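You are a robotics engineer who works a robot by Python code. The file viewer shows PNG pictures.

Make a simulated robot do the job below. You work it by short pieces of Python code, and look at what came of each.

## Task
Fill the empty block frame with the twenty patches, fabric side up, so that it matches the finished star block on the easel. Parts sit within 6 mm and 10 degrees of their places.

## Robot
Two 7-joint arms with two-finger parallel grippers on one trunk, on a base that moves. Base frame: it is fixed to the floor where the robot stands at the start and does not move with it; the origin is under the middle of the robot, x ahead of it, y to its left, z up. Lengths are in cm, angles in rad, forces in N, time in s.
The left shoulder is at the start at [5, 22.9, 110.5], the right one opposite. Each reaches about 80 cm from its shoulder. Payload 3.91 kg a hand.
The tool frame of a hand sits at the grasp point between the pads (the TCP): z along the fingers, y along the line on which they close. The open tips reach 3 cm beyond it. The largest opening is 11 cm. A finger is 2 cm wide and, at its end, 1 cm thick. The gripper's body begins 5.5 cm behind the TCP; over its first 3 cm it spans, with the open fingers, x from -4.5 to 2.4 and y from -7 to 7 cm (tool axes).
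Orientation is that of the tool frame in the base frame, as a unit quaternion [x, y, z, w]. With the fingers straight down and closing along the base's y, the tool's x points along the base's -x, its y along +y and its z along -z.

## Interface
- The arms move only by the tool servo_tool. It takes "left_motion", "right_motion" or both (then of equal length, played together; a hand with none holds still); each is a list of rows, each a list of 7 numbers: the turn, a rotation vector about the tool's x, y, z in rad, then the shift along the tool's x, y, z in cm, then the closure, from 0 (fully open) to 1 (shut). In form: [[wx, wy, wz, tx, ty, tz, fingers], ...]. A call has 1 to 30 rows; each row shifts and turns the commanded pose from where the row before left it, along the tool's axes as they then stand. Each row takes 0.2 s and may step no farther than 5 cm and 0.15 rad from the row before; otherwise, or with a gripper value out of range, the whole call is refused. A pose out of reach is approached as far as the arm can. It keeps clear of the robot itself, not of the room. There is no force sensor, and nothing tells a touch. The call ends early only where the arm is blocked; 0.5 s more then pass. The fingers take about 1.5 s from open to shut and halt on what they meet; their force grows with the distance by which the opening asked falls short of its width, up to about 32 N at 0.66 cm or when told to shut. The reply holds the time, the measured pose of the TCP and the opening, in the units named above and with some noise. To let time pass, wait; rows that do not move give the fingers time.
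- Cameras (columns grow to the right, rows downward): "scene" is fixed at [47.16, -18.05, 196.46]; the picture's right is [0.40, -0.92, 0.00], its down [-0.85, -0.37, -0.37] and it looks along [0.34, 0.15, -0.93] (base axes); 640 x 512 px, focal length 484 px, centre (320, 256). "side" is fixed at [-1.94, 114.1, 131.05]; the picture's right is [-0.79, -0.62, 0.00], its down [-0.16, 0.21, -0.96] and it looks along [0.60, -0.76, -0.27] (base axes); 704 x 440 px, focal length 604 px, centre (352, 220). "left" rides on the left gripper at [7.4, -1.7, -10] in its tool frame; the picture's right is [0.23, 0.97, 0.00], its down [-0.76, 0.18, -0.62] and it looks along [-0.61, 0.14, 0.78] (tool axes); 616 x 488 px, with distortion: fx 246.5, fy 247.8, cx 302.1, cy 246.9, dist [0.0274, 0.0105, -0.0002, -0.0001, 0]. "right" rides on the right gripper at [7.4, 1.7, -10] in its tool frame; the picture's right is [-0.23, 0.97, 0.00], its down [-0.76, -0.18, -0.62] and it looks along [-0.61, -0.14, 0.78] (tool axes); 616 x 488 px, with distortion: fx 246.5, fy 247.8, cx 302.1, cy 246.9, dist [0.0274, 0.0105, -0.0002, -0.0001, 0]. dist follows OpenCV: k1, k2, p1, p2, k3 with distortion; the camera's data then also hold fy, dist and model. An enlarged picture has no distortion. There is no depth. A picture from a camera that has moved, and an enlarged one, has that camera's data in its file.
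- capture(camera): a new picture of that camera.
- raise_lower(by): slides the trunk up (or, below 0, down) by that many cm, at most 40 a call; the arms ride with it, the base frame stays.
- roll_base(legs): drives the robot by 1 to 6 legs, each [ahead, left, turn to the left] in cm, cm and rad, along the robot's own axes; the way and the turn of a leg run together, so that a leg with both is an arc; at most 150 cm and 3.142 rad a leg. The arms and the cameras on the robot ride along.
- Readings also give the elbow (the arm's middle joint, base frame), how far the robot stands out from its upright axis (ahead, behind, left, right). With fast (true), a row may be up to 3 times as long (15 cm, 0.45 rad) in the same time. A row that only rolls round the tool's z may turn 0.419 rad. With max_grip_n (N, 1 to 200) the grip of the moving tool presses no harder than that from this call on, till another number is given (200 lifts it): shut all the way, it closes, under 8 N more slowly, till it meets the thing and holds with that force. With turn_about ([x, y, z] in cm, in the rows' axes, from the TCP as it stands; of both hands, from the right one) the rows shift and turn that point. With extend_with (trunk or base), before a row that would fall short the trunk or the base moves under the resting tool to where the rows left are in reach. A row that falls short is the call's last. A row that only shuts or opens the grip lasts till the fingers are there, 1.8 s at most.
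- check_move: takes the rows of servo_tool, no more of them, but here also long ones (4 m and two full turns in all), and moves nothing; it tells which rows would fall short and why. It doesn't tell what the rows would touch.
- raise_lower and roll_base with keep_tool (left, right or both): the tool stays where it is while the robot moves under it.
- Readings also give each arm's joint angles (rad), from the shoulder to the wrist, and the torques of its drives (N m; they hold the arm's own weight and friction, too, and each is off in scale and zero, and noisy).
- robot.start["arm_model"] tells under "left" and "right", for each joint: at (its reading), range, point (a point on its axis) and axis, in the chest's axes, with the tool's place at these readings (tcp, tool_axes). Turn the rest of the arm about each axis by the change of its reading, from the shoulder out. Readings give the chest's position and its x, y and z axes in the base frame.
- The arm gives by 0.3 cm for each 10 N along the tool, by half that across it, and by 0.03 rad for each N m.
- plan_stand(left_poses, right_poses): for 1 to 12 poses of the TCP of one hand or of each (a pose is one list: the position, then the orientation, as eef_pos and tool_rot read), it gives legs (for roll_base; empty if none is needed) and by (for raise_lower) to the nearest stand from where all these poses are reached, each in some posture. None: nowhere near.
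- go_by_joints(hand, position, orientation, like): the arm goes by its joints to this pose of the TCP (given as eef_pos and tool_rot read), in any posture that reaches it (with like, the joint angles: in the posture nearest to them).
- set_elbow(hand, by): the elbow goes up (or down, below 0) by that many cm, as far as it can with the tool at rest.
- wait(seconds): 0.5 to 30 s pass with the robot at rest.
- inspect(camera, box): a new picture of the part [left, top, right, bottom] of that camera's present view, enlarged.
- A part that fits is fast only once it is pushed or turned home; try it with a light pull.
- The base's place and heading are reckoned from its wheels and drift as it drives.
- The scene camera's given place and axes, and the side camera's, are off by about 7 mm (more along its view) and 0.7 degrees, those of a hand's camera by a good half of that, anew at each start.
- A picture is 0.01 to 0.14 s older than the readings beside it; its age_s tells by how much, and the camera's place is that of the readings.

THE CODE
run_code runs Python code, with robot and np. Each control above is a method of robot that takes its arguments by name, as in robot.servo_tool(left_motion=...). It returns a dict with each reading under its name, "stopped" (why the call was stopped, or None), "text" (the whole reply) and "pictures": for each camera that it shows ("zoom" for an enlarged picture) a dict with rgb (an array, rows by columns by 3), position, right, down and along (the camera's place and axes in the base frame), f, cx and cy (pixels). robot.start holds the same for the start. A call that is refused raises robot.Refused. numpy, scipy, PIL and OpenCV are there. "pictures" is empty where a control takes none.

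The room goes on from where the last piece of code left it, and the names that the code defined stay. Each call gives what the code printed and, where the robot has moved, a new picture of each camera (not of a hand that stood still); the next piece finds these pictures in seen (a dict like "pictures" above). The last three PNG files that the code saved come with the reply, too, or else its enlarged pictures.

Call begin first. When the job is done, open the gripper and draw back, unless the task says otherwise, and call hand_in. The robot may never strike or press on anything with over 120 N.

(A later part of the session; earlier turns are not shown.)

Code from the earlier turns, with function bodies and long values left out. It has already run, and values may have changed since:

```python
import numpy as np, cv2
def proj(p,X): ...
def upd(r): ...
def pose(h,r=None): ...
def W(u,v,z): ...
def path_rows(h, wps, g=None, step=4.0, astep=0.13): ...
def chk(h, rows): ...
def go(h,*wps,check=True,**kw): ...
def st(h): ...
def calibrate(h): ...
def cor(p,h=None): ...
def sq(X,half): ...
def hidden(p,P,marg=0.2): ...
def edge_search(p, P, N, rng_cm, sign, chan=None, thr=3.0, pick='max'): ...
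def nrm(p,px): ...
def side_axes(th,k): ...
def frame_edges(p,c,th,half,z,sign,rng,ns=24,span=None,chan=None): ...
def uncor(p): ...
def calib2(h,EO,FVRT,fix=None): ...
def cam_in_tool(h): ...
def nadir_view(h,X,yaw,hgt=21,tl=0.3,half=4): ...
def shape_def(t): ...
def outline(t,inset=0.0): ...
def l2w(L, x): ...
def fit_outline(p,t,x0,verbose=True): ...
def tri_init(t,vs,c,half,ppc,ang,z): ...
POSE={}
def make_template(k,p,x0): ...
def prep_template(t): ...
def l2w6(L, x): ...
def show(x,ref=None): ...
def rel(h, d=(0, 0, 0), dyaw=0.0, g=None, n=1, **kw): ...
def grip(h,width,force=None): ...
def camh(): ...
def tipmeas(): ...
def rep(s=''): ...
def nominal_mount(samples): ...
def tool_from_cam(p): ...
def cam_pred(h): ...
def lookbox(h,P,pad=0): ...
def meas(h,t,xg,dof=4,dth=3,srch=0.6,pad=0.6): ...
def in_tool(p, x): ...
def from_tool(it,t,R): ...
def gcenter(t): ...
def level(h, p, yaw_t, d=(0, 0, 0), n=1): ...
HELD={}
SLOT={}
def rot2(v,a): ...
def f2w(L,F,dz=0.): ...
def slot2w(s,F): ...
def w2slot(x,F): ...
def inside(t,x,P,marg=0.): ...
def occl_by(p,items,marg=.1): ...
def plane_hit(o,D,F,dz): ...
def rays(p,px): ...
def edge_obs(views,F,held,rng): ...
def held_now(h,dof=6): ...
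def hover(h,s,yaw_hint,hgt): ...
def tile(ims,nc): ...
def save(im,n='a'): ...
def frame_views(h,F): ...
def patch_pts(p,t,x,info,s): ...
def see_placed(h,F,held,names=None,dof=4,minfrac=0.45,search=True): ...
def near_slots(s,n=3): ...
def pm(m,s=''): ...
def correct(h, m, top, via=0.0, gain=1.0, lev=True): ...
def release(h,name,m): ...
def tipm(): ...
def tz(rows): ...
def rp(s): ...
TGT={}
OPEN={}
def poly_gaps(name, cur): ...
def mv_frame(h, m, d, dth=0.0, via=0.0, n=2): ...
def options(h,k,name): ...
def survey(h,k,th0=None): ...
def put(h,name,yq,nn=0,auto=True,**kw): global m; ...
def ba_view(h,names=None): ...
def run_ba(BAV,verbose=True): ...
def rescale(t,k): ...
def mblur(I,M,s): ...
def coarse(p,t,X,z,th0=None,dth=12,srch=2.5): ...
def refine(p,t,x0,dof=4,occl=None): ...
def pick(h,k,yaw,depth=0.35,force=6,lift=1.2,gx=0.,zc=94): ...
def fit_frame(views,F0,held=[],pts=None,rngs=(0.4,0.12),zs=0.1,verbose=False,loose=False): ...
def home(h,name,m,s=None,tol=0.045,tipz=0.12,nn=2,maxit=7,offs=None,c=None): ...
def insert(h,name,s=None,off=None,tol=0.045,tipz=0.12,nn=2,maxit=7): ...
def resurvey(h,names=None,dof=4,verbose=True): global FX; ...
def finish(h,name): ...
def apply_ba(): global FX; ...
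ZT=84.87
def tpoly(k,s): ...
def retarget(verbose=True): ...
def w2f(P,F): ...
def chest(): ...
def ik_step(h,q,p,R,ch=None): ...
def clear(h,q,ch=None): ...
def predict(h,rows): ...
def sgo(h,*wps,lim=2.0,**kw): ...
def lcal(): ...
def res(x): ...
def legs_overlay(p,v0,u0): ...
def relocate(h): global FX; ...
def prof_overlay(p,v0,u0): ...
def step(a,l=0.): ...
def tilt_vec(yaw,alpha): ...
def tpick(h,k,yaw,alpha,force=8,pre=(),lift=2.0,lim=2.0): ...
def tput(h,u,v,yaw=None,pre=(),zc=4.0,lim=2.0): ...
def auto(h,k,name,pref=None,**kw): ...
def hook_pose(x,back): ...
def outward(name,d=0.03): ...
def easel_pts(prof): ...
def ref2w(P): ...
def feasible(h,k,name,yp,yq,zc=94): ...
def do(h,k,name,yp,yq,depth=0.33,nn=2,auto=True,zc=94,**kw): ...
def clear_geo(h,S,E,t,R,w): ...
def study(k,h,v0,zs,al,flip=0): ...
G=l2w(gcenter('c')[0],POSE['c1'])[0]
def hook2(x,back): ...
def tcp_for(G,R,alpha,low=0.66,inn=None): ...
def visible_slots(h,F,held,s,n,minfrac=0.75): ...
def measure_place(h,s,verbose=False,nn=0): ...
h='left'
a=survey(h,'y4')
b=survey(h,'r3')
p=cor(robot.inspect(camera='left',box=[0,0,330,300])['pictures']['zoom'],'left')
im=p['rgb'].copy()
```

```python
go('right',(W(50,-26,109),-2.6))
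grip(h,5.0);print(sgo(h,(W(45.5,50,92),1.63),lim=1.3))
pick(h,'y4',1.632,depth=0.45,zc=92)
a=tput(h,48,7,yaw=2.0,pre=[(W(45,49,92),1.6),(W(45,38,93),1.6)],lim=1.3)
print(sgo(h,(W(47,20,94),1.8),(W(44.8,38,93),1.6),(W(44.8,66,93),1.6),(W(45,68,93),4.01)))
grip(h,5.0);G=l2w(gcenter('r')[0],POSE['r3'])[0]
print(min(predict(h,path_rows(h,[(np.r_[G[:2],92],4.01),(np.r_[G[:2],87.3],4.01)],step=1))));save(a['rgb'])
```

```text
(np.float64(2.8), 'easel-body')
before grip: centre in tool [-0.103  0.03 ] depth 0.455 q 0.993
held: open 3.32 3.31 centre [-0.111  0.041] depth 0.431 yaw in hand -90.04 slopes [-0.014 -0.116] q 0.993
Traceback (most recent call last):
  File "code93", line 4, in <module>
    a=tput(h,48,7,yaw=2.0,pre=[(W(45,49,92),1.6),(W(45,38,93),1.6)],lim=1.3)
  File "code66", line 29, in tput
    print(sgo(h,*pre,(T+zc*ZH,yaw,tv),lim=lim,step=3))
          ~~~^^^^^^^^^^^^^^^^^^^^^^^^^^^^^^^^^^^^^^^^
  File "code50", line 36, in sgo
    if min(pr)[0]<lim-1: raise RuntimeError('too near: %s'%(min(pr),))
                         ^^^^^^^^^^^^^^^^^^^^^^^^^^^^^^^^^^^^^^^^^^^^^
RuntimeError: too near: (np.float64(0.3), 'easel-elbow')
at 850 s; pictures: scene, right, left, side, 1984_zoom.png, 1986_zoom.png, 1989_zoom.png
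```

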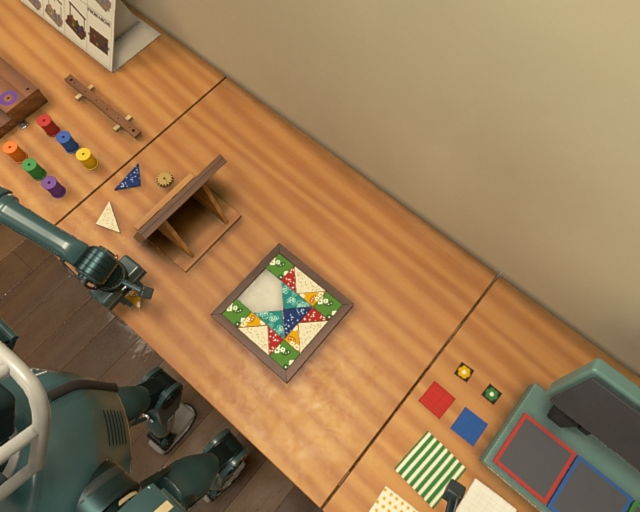

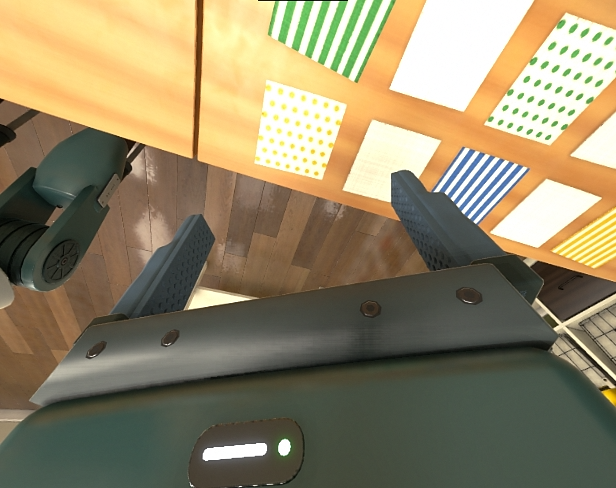

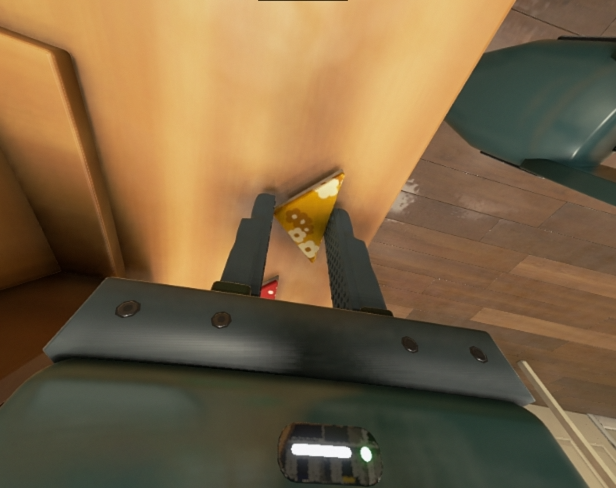

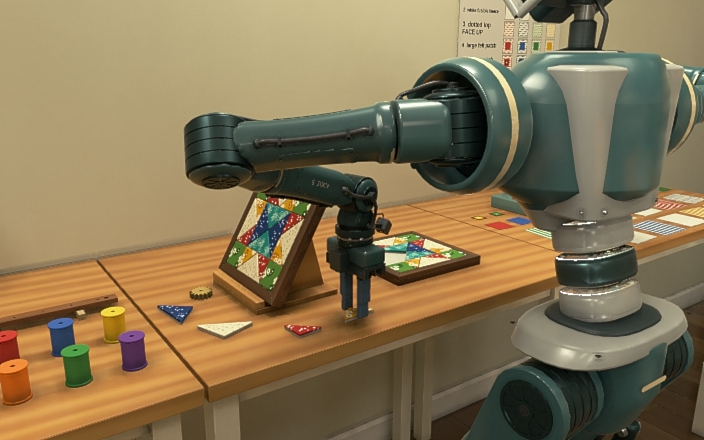

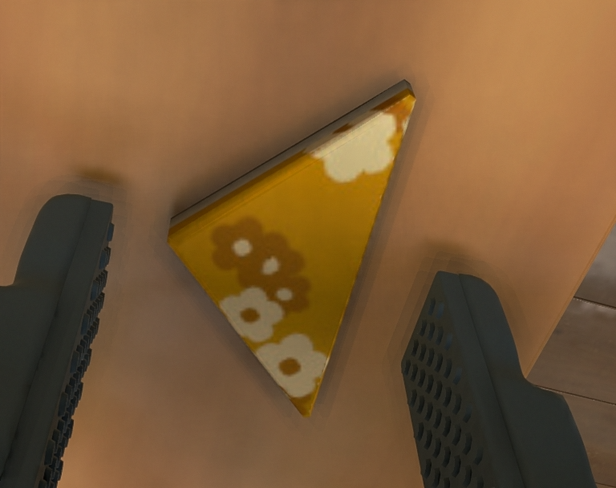

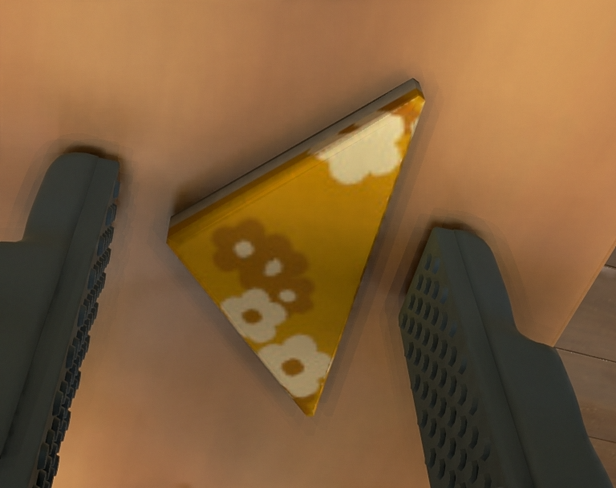

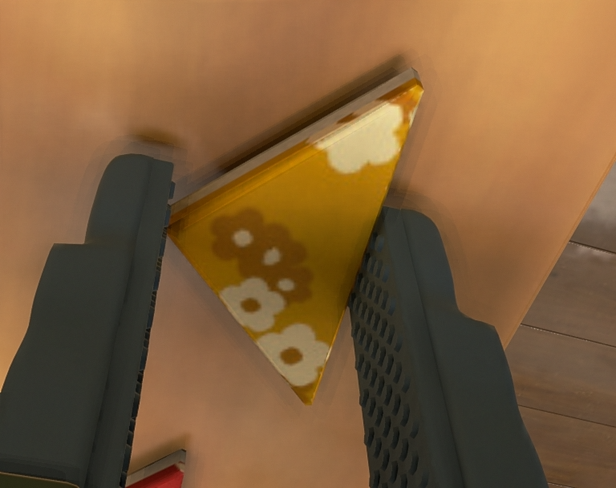

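```python
print(sgo(h,(W(45,49.5,90),1.6),lim=1.2))
upd(robot.raise_lower(by=5.5));upd(robot.set_elbow(hand='left',by=12));st(h)
rows=path_rows(h,[(W(45,38,94),1.6),(W(48,7,92),2.0),(W(48,7,87.5),2.0)]);print(chk(h,rows),min(predict(h,rows)))
```

```text
(np.float64(3.0), 'easel-body')
left uvz [45.154 49.679 95.67 ] yaw 1.5993 tilt mrad [ 0.456 -2.791] open 3.31 q [ 1.944  0.885 -2.548  2.429 -1.969  0.956  0.007] elb [ 42.734  73.422 132.54 ] chest z 126.56
left hand would fall short: row 13 (row 13: the arm would meet the robot's body; short by 1.1 cm and 0.0 rad; the last pose is in reach with the trunk moved by -5.0 cm; with extend_with the robot looks for a place from which the rows are in reach) (np.float64(3.1), 'easel-body')
at 853 s; pictures: scene, right, left, side
```

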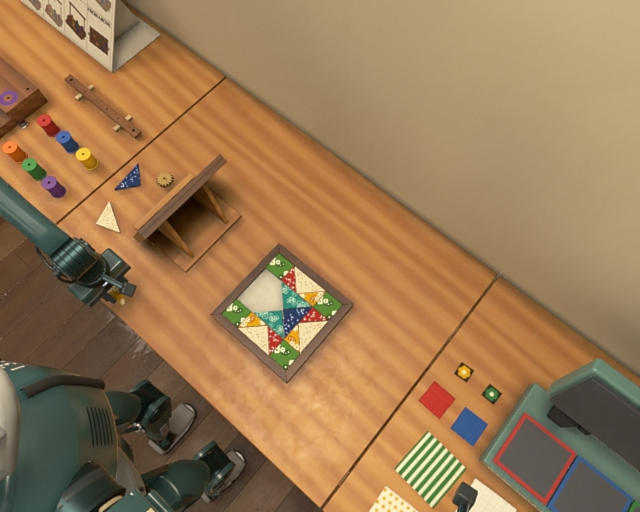

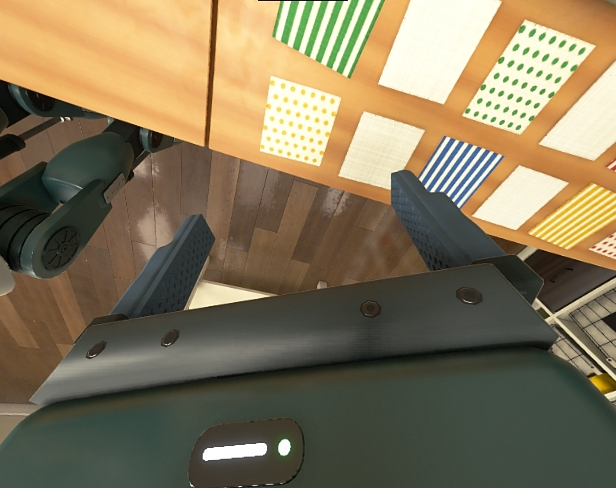

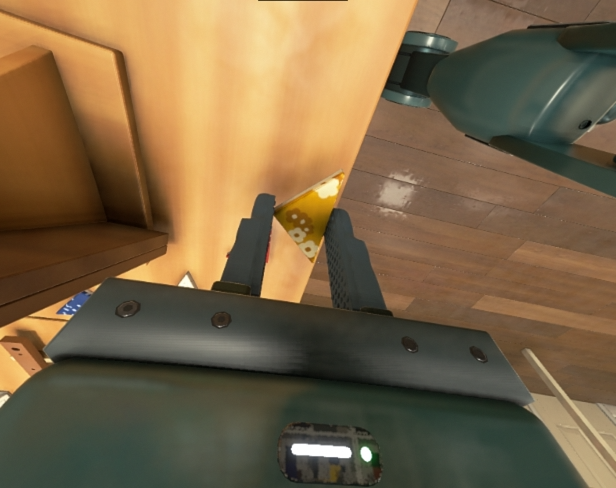

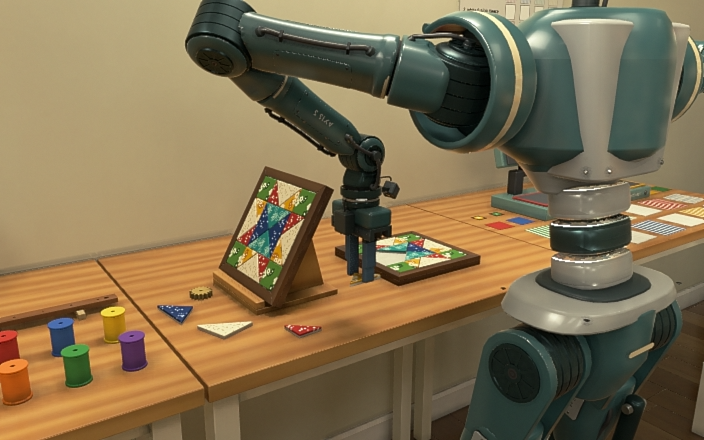

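```python
a=tput(h,48,16.5,yaw=1.8,pre=[(W(45,38,94),1.6)],lim=2);st(h)
print(sgo(h,(W(47,24,94),1.7),(W(44.8,38,93),1.6),(W(44.8,66,93),1.6),(W(45,68,93),4.01)))
st(h);grip(h,5.0);G=l2w(gcenter('r')[0],POSE['r3'])[0]
print(min(predict(h,path_rows(h,[(np.r_[G[:2],92],4.01),(np.r_[G[:2],87.3],4.01)],step=1))));save(a['rgb'])
```

```text
(np.float64(3.0), 'easel-body')
put y4 [u 47.931 v 16.409 th 12.93 z 84.904] q 0.996
left uvz [48.237 16.429 90.71 ] yaw 1.7966 tilt mrad [-1.277 -6.196] open 4.9 q [ 1.391 -0.147 -1.962  1.604 -1.778  1.22   0.469] elb [ 52.94  44.28 120.02] chest z 126.6
(np.float64(3.3), 'easel-body')
left uvz [45.042 67.925 92.82 ] yaw 4.0169 tilt mrad [0.563 2.773] open 4.9 q [ 1.391  1.653 -1.955  2.182 -1.904  1.11   1.471] elb [ 22.395  81.057 125.53 ] chest z 126.47
(np.float64(2.6), 'easel-body')
at 875 s; pictures: scene, left, side, a.png
```

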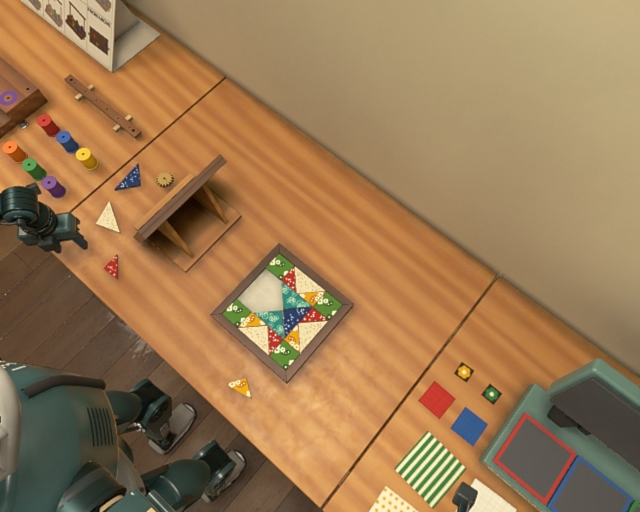

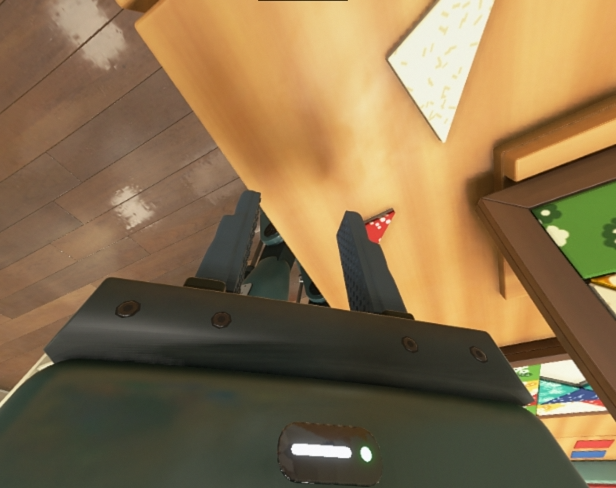

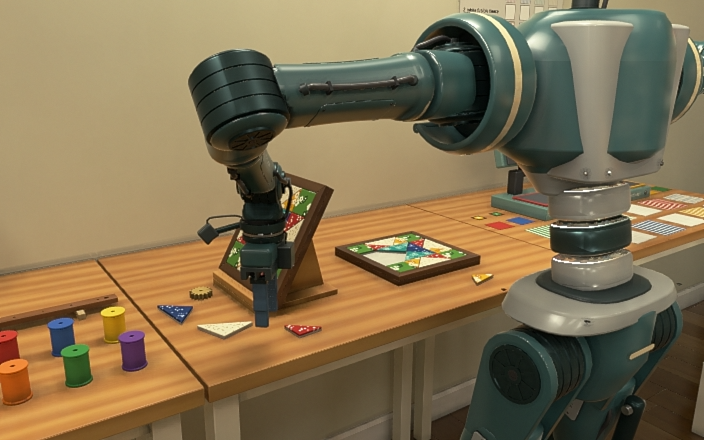

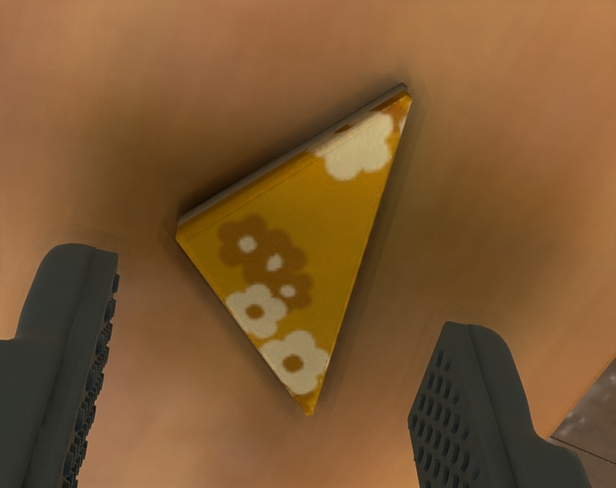

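```python
pick(h,'r3',4.01,depth=0.45,zc=92)
print(sgo(h,(W(46,62,92),4.01),(W(46,68,93),4.01),(W(45,68,93),1.6),(W(44.8,52,93),1.6),step=3))
upd(robot.set_elbow(hand='left',by=12));st(h)
a=tput(h,48,26,yaw=1.6,pre=[(W(45,38,93),1.6)]);st(h)
print(sgo(h,(W(46,34,93),1.6),(W(44.8,40,93),1.6),(W(44.8,68,93),1.6),(W(48,71,94),4.27)))
pick(h,'c1',4.274,depth=0.45,zc=93)
print(sgo(h,(W(54,71,93),4.27),(W(46,70,93),4.27),(W(45,69,93),1.6),(W(44.8,52,93),1.6),step=3))
upd(robot.set_elbow(hand='left',by=12));st(h)
b=tput(h,47.5,37,yaw=1.6,pre=[(W(45,42,92),1.6)],zc=3);st(h)
save(np.hstack([a['rgb'],b['rgb']]))
```

```text
before grip: centre in tool [-0.03  -0.001] depth 0.398 q 0.998
held: open 3.29 3.29 centre [-0.033  0.035] depth 0.448 yaw in hand -90.20 slopes [0.121 0.28 ] q 0.997
(np.float64(3.3), 'easel-body')
left uvz [44.558 51.881 92.95 ] yaw 1.5993 tilt mrad [-5.126 -3.702] open 3.29 q [ 1.803  0.997 -2.538  2.375 -2.101  0.96  -0.065] elb [ 40.388  76.053 129.79 ] chest z 127.34
(np.float64(3.2), 'easel-body')
put r3 [u 48.146 v 26.242 th 1.75 z 84.831] q 0.998
left uvz [48.486 26.235 90.5  ] yaw 1.6021 tilt mrad [ 4.416 -0.706] open 4.93 q [ 1.395  0.168 -1.979  1.894 -1.892  1.225  0.271] elb [ 53.288  53.866 120.13 ] chest z 126.44
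(np.float64(3.1), 'easel-body')
before grip: centre in tool [0.011 0.002] depth 0.501 q 0.988
held: open 4.77 4.77 centre [0.025 0.033] depth 0.504 yaw in hand -89.94 slopes [-0.225  0.17 ] q 0.982
(np.float64(3.4), 'easel-body')
left uvz [44.711 52.064 92.8  ] yaw 1.6021 tilt mrad [ 1.625 -1.166] open 4.77 q [ 1.84   1.007 -2.548  2.386 -2.066  0.972 -0.084] elb [ 40.173  76.176 129.95 ] chest z 126.59
(np.float64(3.3), 'easel-body')
put c1 [u 47.424 v 36.963 th 1.16 z 84.957] q 0.986
left uvz [48.001 36.978 90.33 ] yaw 1.5921 tilt mrad [2.348 3.239] open 6.36 q [ 1.431  0.52  -2.061  2.133 -1.997  1.18   0.169] elb [ 50.339  64.289 121.72 ] chest z 126.44
at 940 s; pictures: scene, left, side, a.png
```

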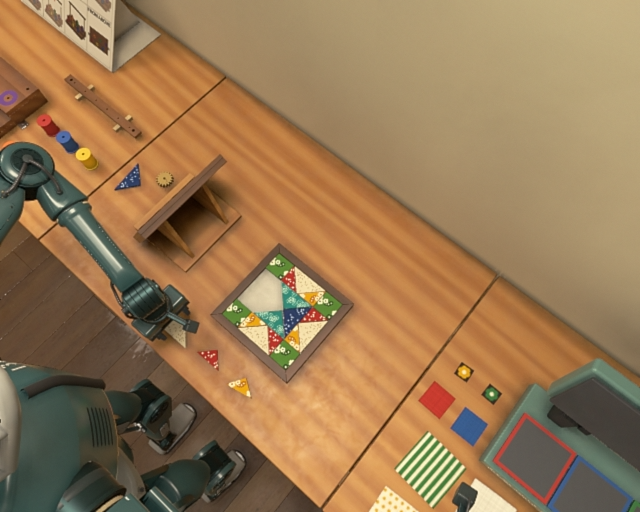

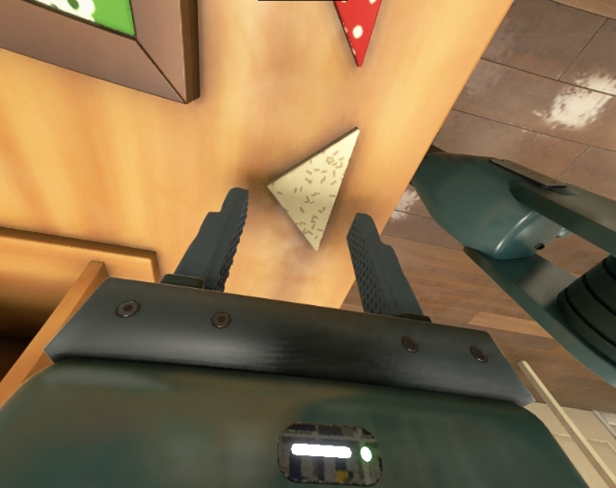

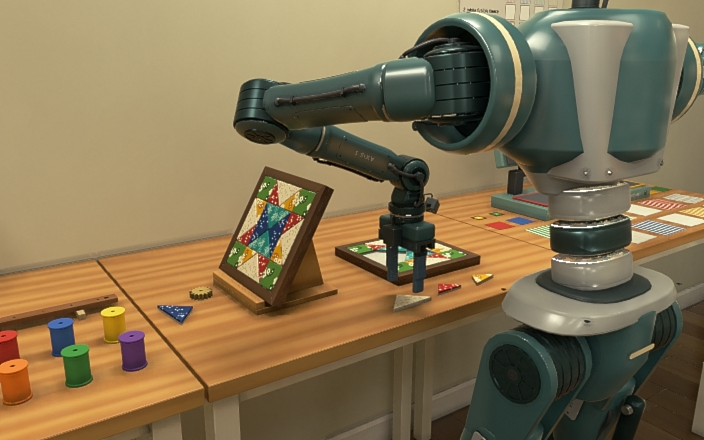

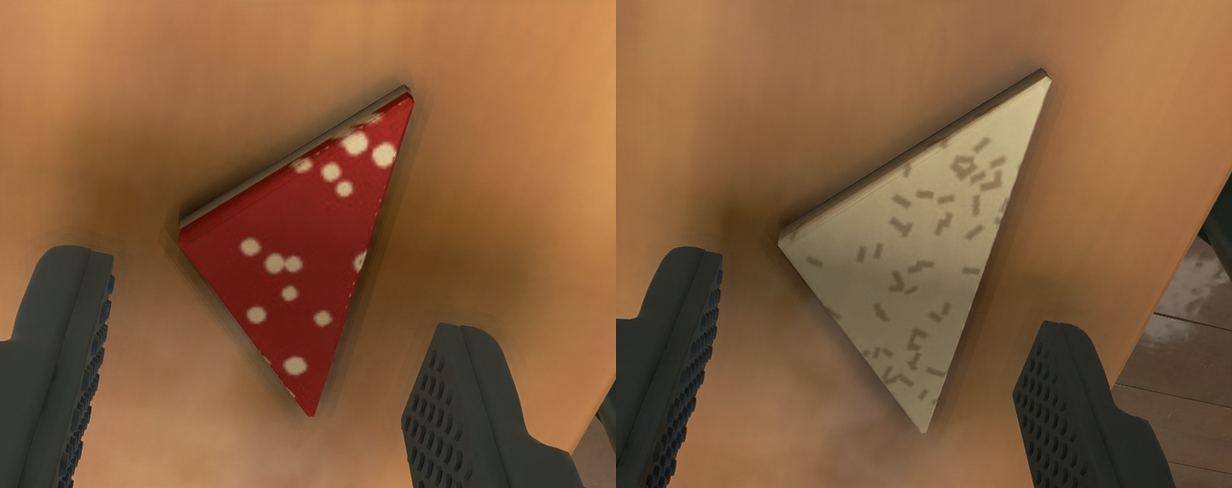

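```python
print(sgo(h,(W(44.8,40,93),1.6),(W(44.8,68,94),1.6),(W(52,76,106),2.6)))
upd(robot.raise_lower(by=-6));h='right';st(h)
go(h,(W(60,0,104),-2.4),(W(64,20,101),-2.4));relocate(h)
for k in POSE: POSE[k][3]=ZT
TGT['cW']=SLOT['cW']+[-.02,.06,0];OPEN['cW']=np.array([0,-.15]);print(poly_gaps('cW',TGT['cW']),options(h,'c1','cW'))
grip(h,6.6)
auto(h,'c1','cW',nn=3)
```

```text
(np.float64(3.3), 'easel-body')
right uvz [ 49.857 -25.9   108.51 ] yaw -2.6020 tilt mrad [ 4.258 -4.672] open 10.99 q [ 1.553  1.737 -1.321  1.813 -1.508  1.791 -0.447] elb [ 20.597 -26.464 120.96 ] chest z 120.09
frame [u 66.899 v 20.876 th 0.21 z 86.206 sl 0.0 -0.1] sd [0.006 0.007 0.006] fW:20(0.001) oN:9(0.003) oW:31(-0.002) oS:85(0.000) oE:61(-0.001) 
from patch [u 66.908 v 20.866 th 0.14 z 86.212] was [u 66.987 v 20.943 th 0.29 z 86.203]
{'wall': 0.07, 'gSW': 2.46, 'gNW': 1.8} [(np.float64(-4.693), np.float64(0.004), 10.0), (np.float64(-1.552), np.float64(-3.138), 7.2)]
no (np.float64(-1.552), np.float64(-3.138), 7.2) every row is in reach (np.float64(1.3), 'easel-cam')
using (np.float64(-4.693), np.float64(0.004), 10.0) (np.float64(4.1), 'easel-cam')
Traceback (most recent call last):
  File "code67", line 12, in auto
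    print('using',o,c);return do(h,k,name,o[0],o[1],**kw)
                              ~~^^^^^^^^^^^^^^^^^^^^^^^^^
  File "code75", line 4, in do
    pp=pick(h,k,yp,depth,zc=zc);it=HELD[h]['it']
  File "code44", line 4, in pick
    go(h,(np.r_[pose(h)[0][:2],max(pose(h)[0][2],zc)],None),(np.r_[G[:2],zc],yaw))
    ~~^^^^^^^^^^^^^^^^^^^^^^^^^^^^^^^^^^^^^^^^^^^^^^^^^^^^^^^^^^^^^^^^^^^^^^^^^^^^
  File "code16", line 42, in go
    if 'every row' not in t: raise RuntimeError(t)
                             ^^^^^^^^^^^^^^^^^^^^^
RuntimeError: right hand would fall short: row 19 (row 19: joint 6, 7 at its end (1 is at the shoulder); short by 1.3 cm and 0.122 rad; another posture of the arm reaches the last pose; with extend_with the robot looks for a place from which the rows are in reach)
at 957 s; pictures: scene, right, left, side, 2121_zoom.png, 2122_zoom.png, 2123_zoom.png
```

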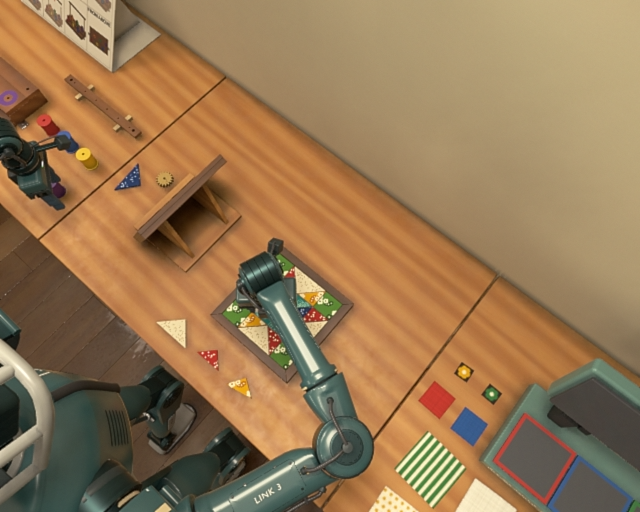

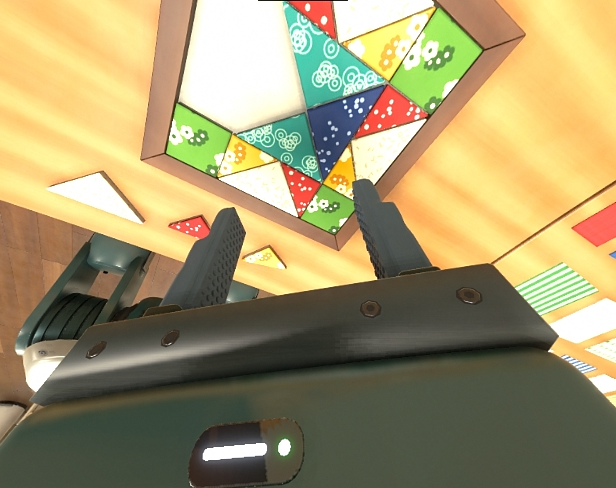

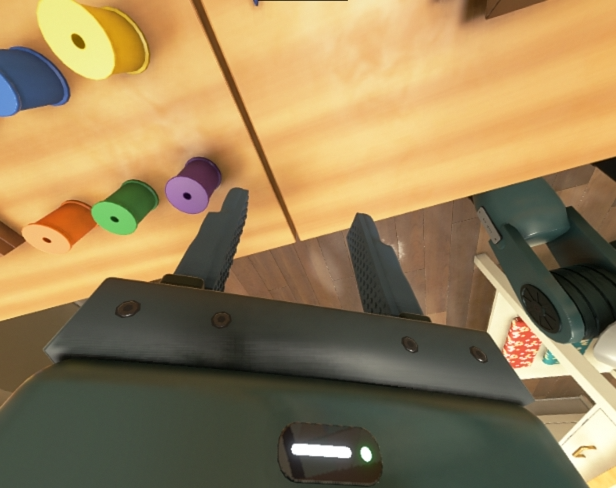

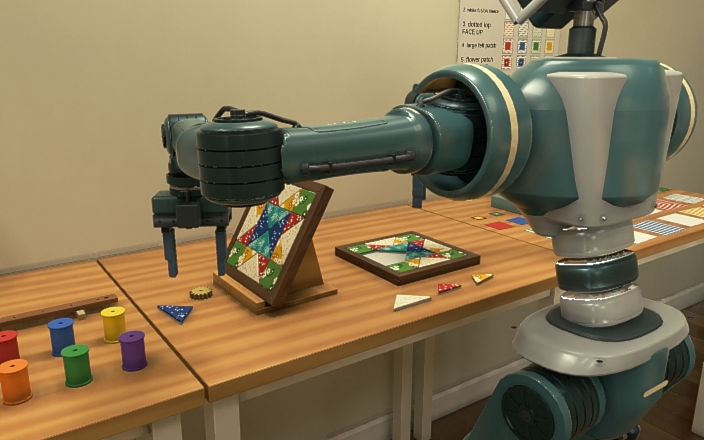

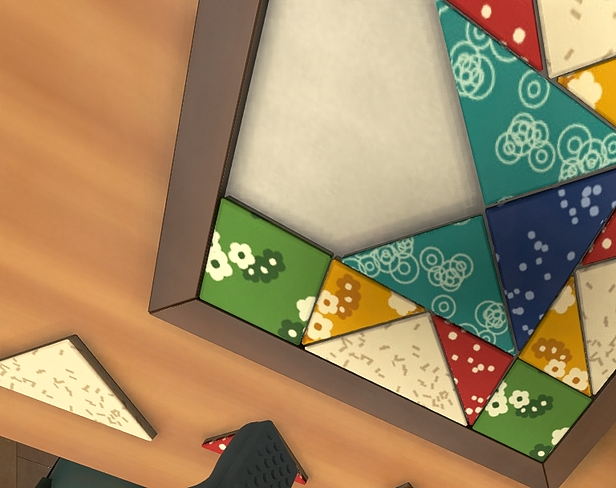

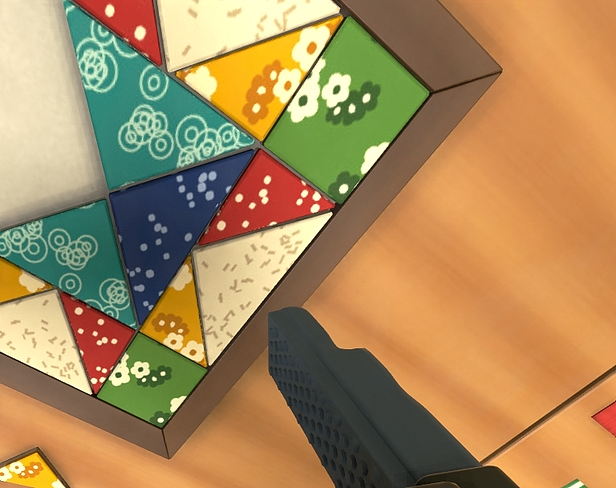

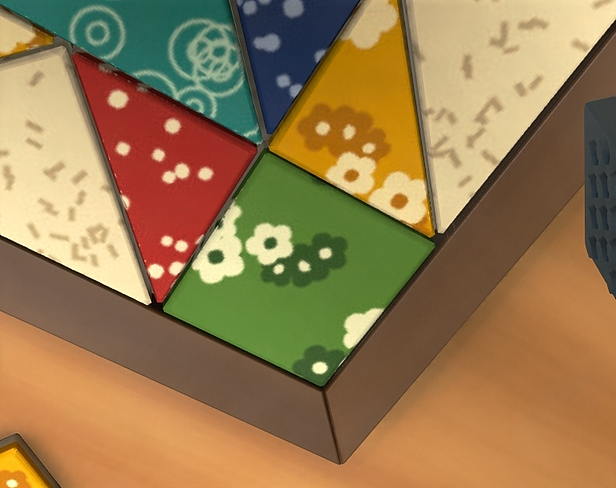

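```python
print(POSE); print(SLOT); print(TGT); print(OPEN); print(HELD)
print(pose('right'),pose('left'))
```

```text
{'c1': array([56.048, 21.553, -0.276, 84.87 ]), 'b1': array([85.992, 52.005, -1.728, 84.87 ]), 'y4': array([50.529,  1.747, -0.071, 84.87 ]), 'r3': array([53.607, 11.088, -0.266, 84.87 ])}
{'cN': array([ 7.929,  0.   , -3.142]), 'tN': array([ 2.929,  0.   , -3.142]), 'rN': array([6.464, 3.536, 2.356]), 'yN': array([ 6.464, -3.536, -2.356]), 'cW': array([ 0.   ,  7.929, -1.571]), 'bW': array([ 0.   ,  2.929, -1.571]), 'rW': array([-3.536,  6.464, -2.356]), 'yW': array([ 3.536,  6.464, -0.785]), 'cS': array([-7.929,  0.   ,  0.   ]), 'tS': array([-2.929,  0.   ,  0.   ]), 'rS': array([-6.464, -3.536, -0.785]), 'yS': array([-6.464,  3.536,  0.785]), 'cE': array([-0.   , -7.929,  1.571]), 'bE': array([-0.   , -2.929,  1.571]), 'rE': array([ 3.536, -6.464,  0.785]), 'yE': array([-3.536, -6.464,  2.356]), 'gNW': array([7.5, 7.5, 0. ]), 'gNE': array([ 7.5, -7.5,  0. ]), 'gSW': array([-7.5,  7.5,  0. ]), 'gSE': array([-7.5, -7.5,  0. ])}
{'cN': array([ 7.972, -0.006, -3.142]), 'tN': array([ 2.959, -0.08 , -3.142]), 'rN': array([6.504, 3.593, 2.356]), 'yN': array([ 6.525, -3.569, -2.356]), 'cW': array([-0.02 ,  7.989, -1.571]), 'bW': array([ 0.   ,  2.941, -1.571]), 'rW': array([-3.561,  6.512, -2.356]), 'yW': array([ 3.47 ,  6.51 , -0.785]), 'cS': array([-7.973, -0.006,  0.   ]), 'tS': array([-3.029, -0.09 ,  0.   ]), 'rS': array([-6.572, -3.529, -0.785]), 'yS': array([-6.559,  3.523,  0.785]), 'cE': array([-0.   , -7.979,  1.571]), 'bE': array([ 0.01 , -2.929,  1.571]), 'rE': array([ 3.525, -6.504,  0.785]), 'yE': array([-3.589, -6.463,  2.356]), 'gNW': array([7.516, 7.517, 0.   ]), 'gNE': array([ 7.55, -7.55,  0.  ]), 'gSW': array([-7.518,  7.518,  0.   ]), 'gSE':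 array([-7.55, -7.55,  0.  ])}
{'cN': array([-0.13,  0.  ]), 'tN': array([-0.12,  0.27]), 'rN': array([-0.16, -0.08]), 'yN': array([-0.16,  0.08]), 'cW': array([ 0.  , -0.15]), 'bW': array([-0. , -0.1]), 'rW': array([ 0.08, -0.16]), 'yW': array([-0.08, -0.16]), 'cS': array([ 0.13, -0.  ]), 'tS': array([0.1 , 0.22]), 'rS': array([0.16, 0.08]), 'yS': array([ 0.16, -0.08]), 'cE': array([0.  , 0.13]), 'bE': array([0.  , 0.18]), 'rE': array([-0.06,  0.15]), 'yE': array([0.06, 0.15]), 'gNW': array([-0.12, -0.12]), 'gNE': array([-0.12,  0.12]), 'gSW': array([ 0.12, -0.12]), 'gSE': array([0.12, 0.12])}
{}
(array([ 67.05,   0.71, 100.88]), array([[ 0.901,  0.435, -0.005],
       [ 0.435, -0.901, -0.003],
       [-0.006,  0.001, -1.   ]])) (array([71.66, 57.88, 99.83]), array([[ 0.672, -0.741, -0.001],
       [-0.741, -0.672, -0.006],
       [ 0.004,  0.005, -1.   ]]))
at 957 s; pictures: none, as the robot has not moved
```

```python
print(sgo('right',(W(50,24,98),-1.552),(W(47.5,35,95),-1.552)))
pp=pick('right','c1',-1.552,0.33)
save(pp['rgb'])
```

```text
(np.float64(5.1), 'easel-cam')
before grip: centre in tool [-0.041  0.032] depth 0.303 q 0.984
held: open 4.81 4.81 centre [-0.068  0.008] depth 0.280 yaw in hand 90.17 slopes [ 0.129 -0.037] q 0.982
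at 966 s; pictures: scene, right, side, a.png
```

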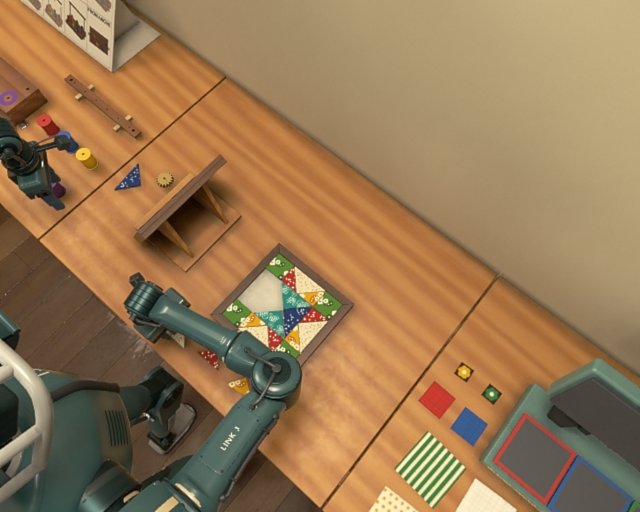

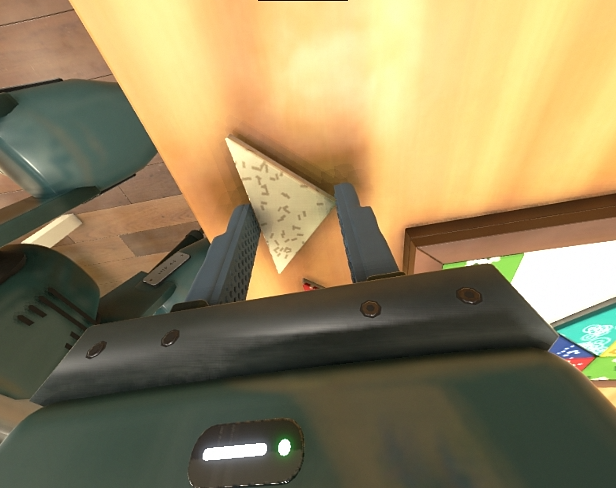

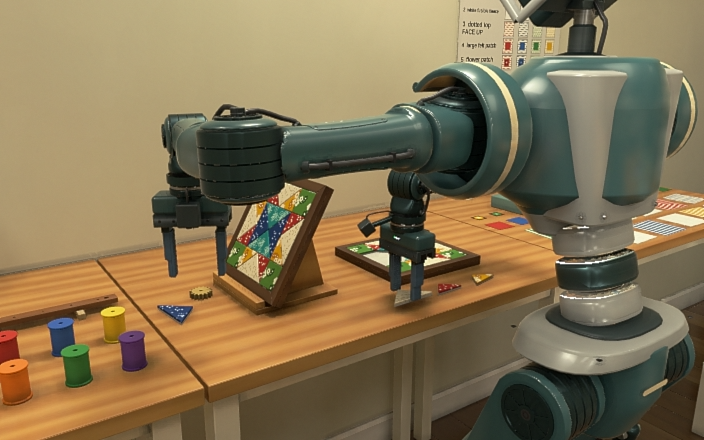

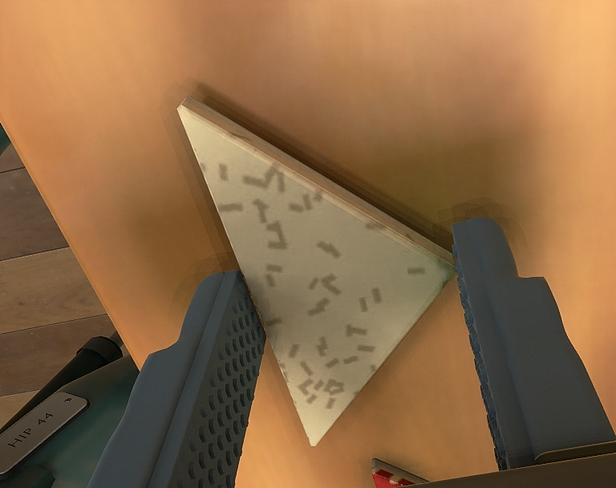

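```python
rel('right',(0,0,4),n=3)
print(sgo('right',(W(49,24,93.3),-1.552),(W(60,22,93.3),-3.138)))
put('right','cW',-3.138,nn=3)
```

```text
(np.float64(7.4), 'easel-cam')
frame [u 66.887 v 21.006 th 0.19 z 86.212 sl -0.0 0.0] sd [0.122 0.039 0.014] oW:25(0.001) oE:5(-0.001) 
   nb {'gNW': ([0.02, -0.001, -0.002, 0.026], 1.0), 'rN': ([0.011, -0.004, -0.002, 0.026], 1.0), 'tN': ([0.004, 0.0, -0.001, 0.014], 1.0)}
frame [u 66.893 v 21.009 th 0.12 z 86.223 sl 0.0 -0.0] sd [0.005 0.007 0.008] oW:25(-0.002) oE:5(-0.003) pts 12 rms 0.004
start err mm -0.30 2.81 deg -0.26 | top 1.637 tip 1.351 (min 1.341) depth 0.287 slopes 0.1 -0.2
hover err mm -0.46 1.57 deg 0.06 | top 1.219 tip 0.942 (min 0.931) depth 0.277 slopes -0.3 0.1
hover err mm -0.56 1.68 deg 0.08 | top 1.115 tip 0.835 (min 0.825) depth 0.280 slopes -0.2 0.2
in    err mm 0.31 2.38 deg 0.05 | top 0.422 tip 0.143 (min 0.134) depth 0.279 slopes -0.2 0.2
   gaps {'wall': 2.4, 'gSW': 2.07, 'gNW': 2.1}
home  err mm -0.04 0.37 deg 0.05 | top 0.413 tip 0.134 (min 0.124) depth 0.280 slopes -0.2 0.1
   gaps {'wall': 0.4, 'gSW': 2.41, 'gNW': 1.75}
frame [u 66.886 v 21.010 th 0.15 z 86.186 sl 0.0 0.0] sd [0.122 0.038 0.009] oW:67(0.001) oE:40(0.002) 
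frame [u 66.905 v 21.007 th 0.16 z 86.192 sl 0.0 0.0] sd [0.005 0.005 0.006] oW:67(-0.001) oE:40(0.000) pts 16 rms 0.010
cW   off mm  0.01  0.14 deg  0.06 | top -0.018 | moved  0.17 -0.10  0.11 | q 0.988 vis 1.00 slopes [-0.  0.] 
gNW  off mm -0.32  0.75 deg  0.35 | top 0.001 | moved  0.03  0.04 -0.01 | q 0.998 vis 0.95 slopes [-0.3 -0.2] 
gSW  off mm -0.51 -0.07 deg -0.09 | top -0.054 | moved  0.02  0.15  0.07 | q 0.997 vis 1.00 slopes [-0.3  0. ] 
rN   off mm  0.24  1.01 deg  0.04 | top 0.014 | moved -0.01  0.00 -0.03 | q 0.998 vis 0.98 slopes [-0.1 -0.5] 
yS   off mm -0.88  0.06 deg -0.04 | top 0.029 | moved -0.03 -0.23 -0.01 | q 0.995 vis 1.00 slopes [-0.1 -0.1]
at 981 s; pictures: scene, right, side, a.png
```

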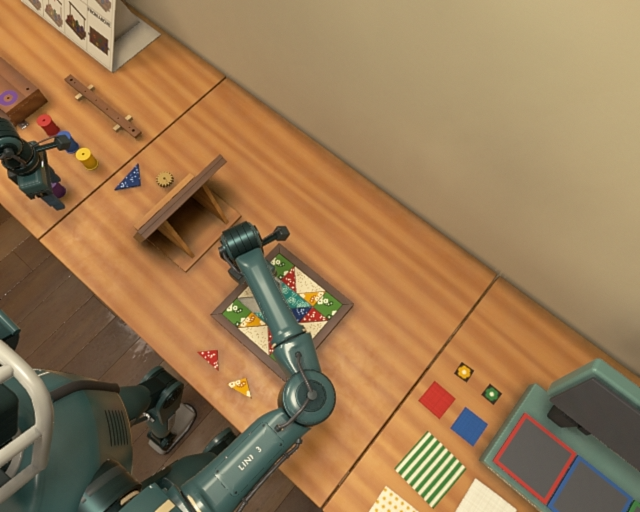

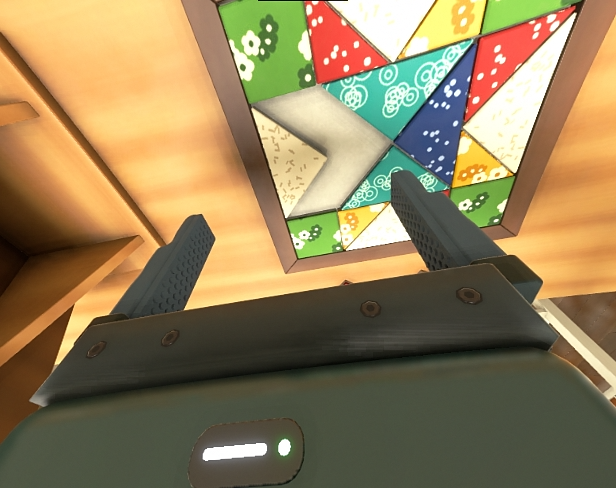

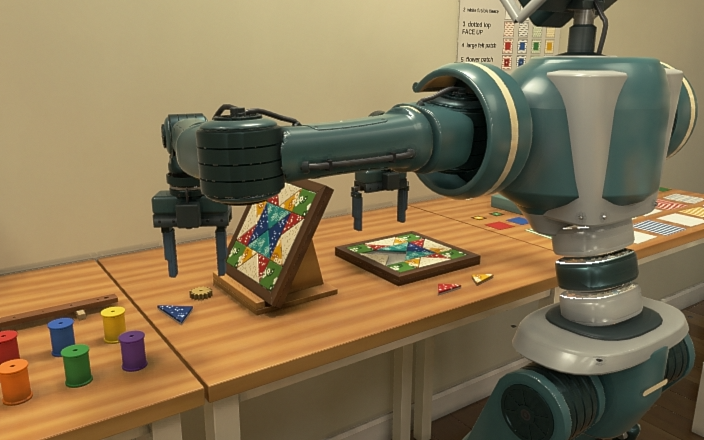

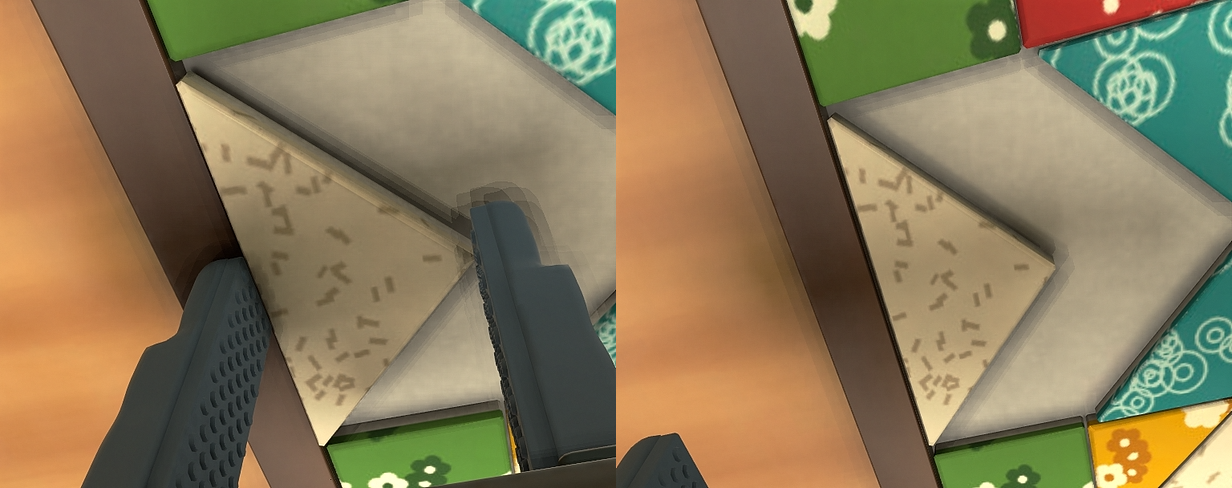

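```python
outward('rW',0.04)
print(options('right','r3','rW'))
print(sgo('right',(W(60,22,95),-3.138),(W(49,24,95),-1.54)))
auto('right','r3','rW',nn=3)
```

```text
rW target mm [-0.05  0.52] {'wall': 1.35, 'gSW': 1.32, 'yS': 1.72, 'tS': 3.73, 'cW': 0.62}
[(np.float64(-4.683), np.float64(-0.782), 13.0), (np.float64(-1.542), np.float64(-3.923), 0.2)]
(np.float64(12.6), 'easel-cam')
using (np.float64(-1.542), np.float64(-3.923), 0.2) (np.float64(10.1), 'easel-cam')
before grip: centre in tool [-0.077  0.006] depth 0.261 q 0.998
held: open 3.32 3.32 centre [-0.084  0.001] depth 0.233 yaw in hand 90.10 slopes [0.108 0.555] q 0.998
frame [u 66.812 v 20.869 th 0.17 z 86.249 sl -0.0 0.0] sd [0.045 0.083 0.078] oW:39(-0.000) oS:34(0.000) 
   nb {'tS': ([-0.011, -0.025, 0.0, 0.003], 1.0), 'cS': ([-0.009, -0.025, 0.0, -0.003], 0.99), 'rN': ([0.0, -0.014, -0.001, 0.023], 1.0)}
frame [u 66.812 v 20.849 th 0.18 z 86.264 sl 0.0 0.0] sd [0.006 0.005 0.007] oW:39(0.001) oS:34(-0.004) pts 12 rms 0.005
start err mm -1.80 2.99 deg -0.23 | top 1.832 tip 1.585 (min 1.574) depth 0.247 slopes 0.1 -0.3
hover err mm -1.38 2.21 deg -0.24 | top 1.116 tip 0.874 (min 0.864) depth 0.242 slopes 0.1 -0.4
hover err mm -0.08 2.24 deg -0.18 | top 1.114 tip 0.871 (min 0.861) depth 0.243 slopes 0.0 -0.3
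in    err mm -0.54 1.38 deg -0.20 | top 0.409 tip 0.166 (min 0.158) depth 0.243 slopes 0.0 -0.4
   gaps {'wall': 2.78, 'gSW': 1.75, 'yS': 2.31, 'tS': 3.05, 'cW': 1.17}
home  err mm 0.44 0.38 deg -0.20 | top 0.388 tip 0.146 (min 0.138) depth 0.242 slopes 0.1 -0.4
   gaps {'wall': 1.78, 'gSW': 0.76, 'yS': 1.33, 'tS': 3.3, 'cW': 1.15}
frame [u 66.882 v 21.071 th 0.14 z 86.244 sl -0.1 0.0] sd [0.018 0.008 0.013] oN:16(0.000) oW:74(0.000) oS:46(0.001) 
rW   off mm -0.80  0.48 deg  0.27 | top -0.010 | moved -0.31  0.34  0.07 | q 0.998 vis 1.00 slopes [-0.2 -0.1] 
cW   off mm  0.05  0.12 deg  0.07 | top -0.018 | moved  0.04 -0.01  0.01 | q 0.990 vis 1.00 slopes [-0.1 -0.1] 
gSW  off mm -0.52 -0.13 deg -0.17 | top -0.009 | moved -0.01 -0.06 -0.08 | q 0.998 vis 1.00 slopes [0.1 0.1] 
yS   off mm -0.87  0.06 deg -0.16 | top -0.001 | moved  0.01 -0.01 -0.11 | q 0.996 vis 1.00 slopes [0.4 0.3] 
tS   off mm -1.25 -1.26 deg  0.06 | top -0.018 | moved -0.08 -0.19 -0.02 | q 0.995 vis 1.00 slopes [-0.2  0.2]
at 1006 s; pictures: scene, right, side, a.png
```

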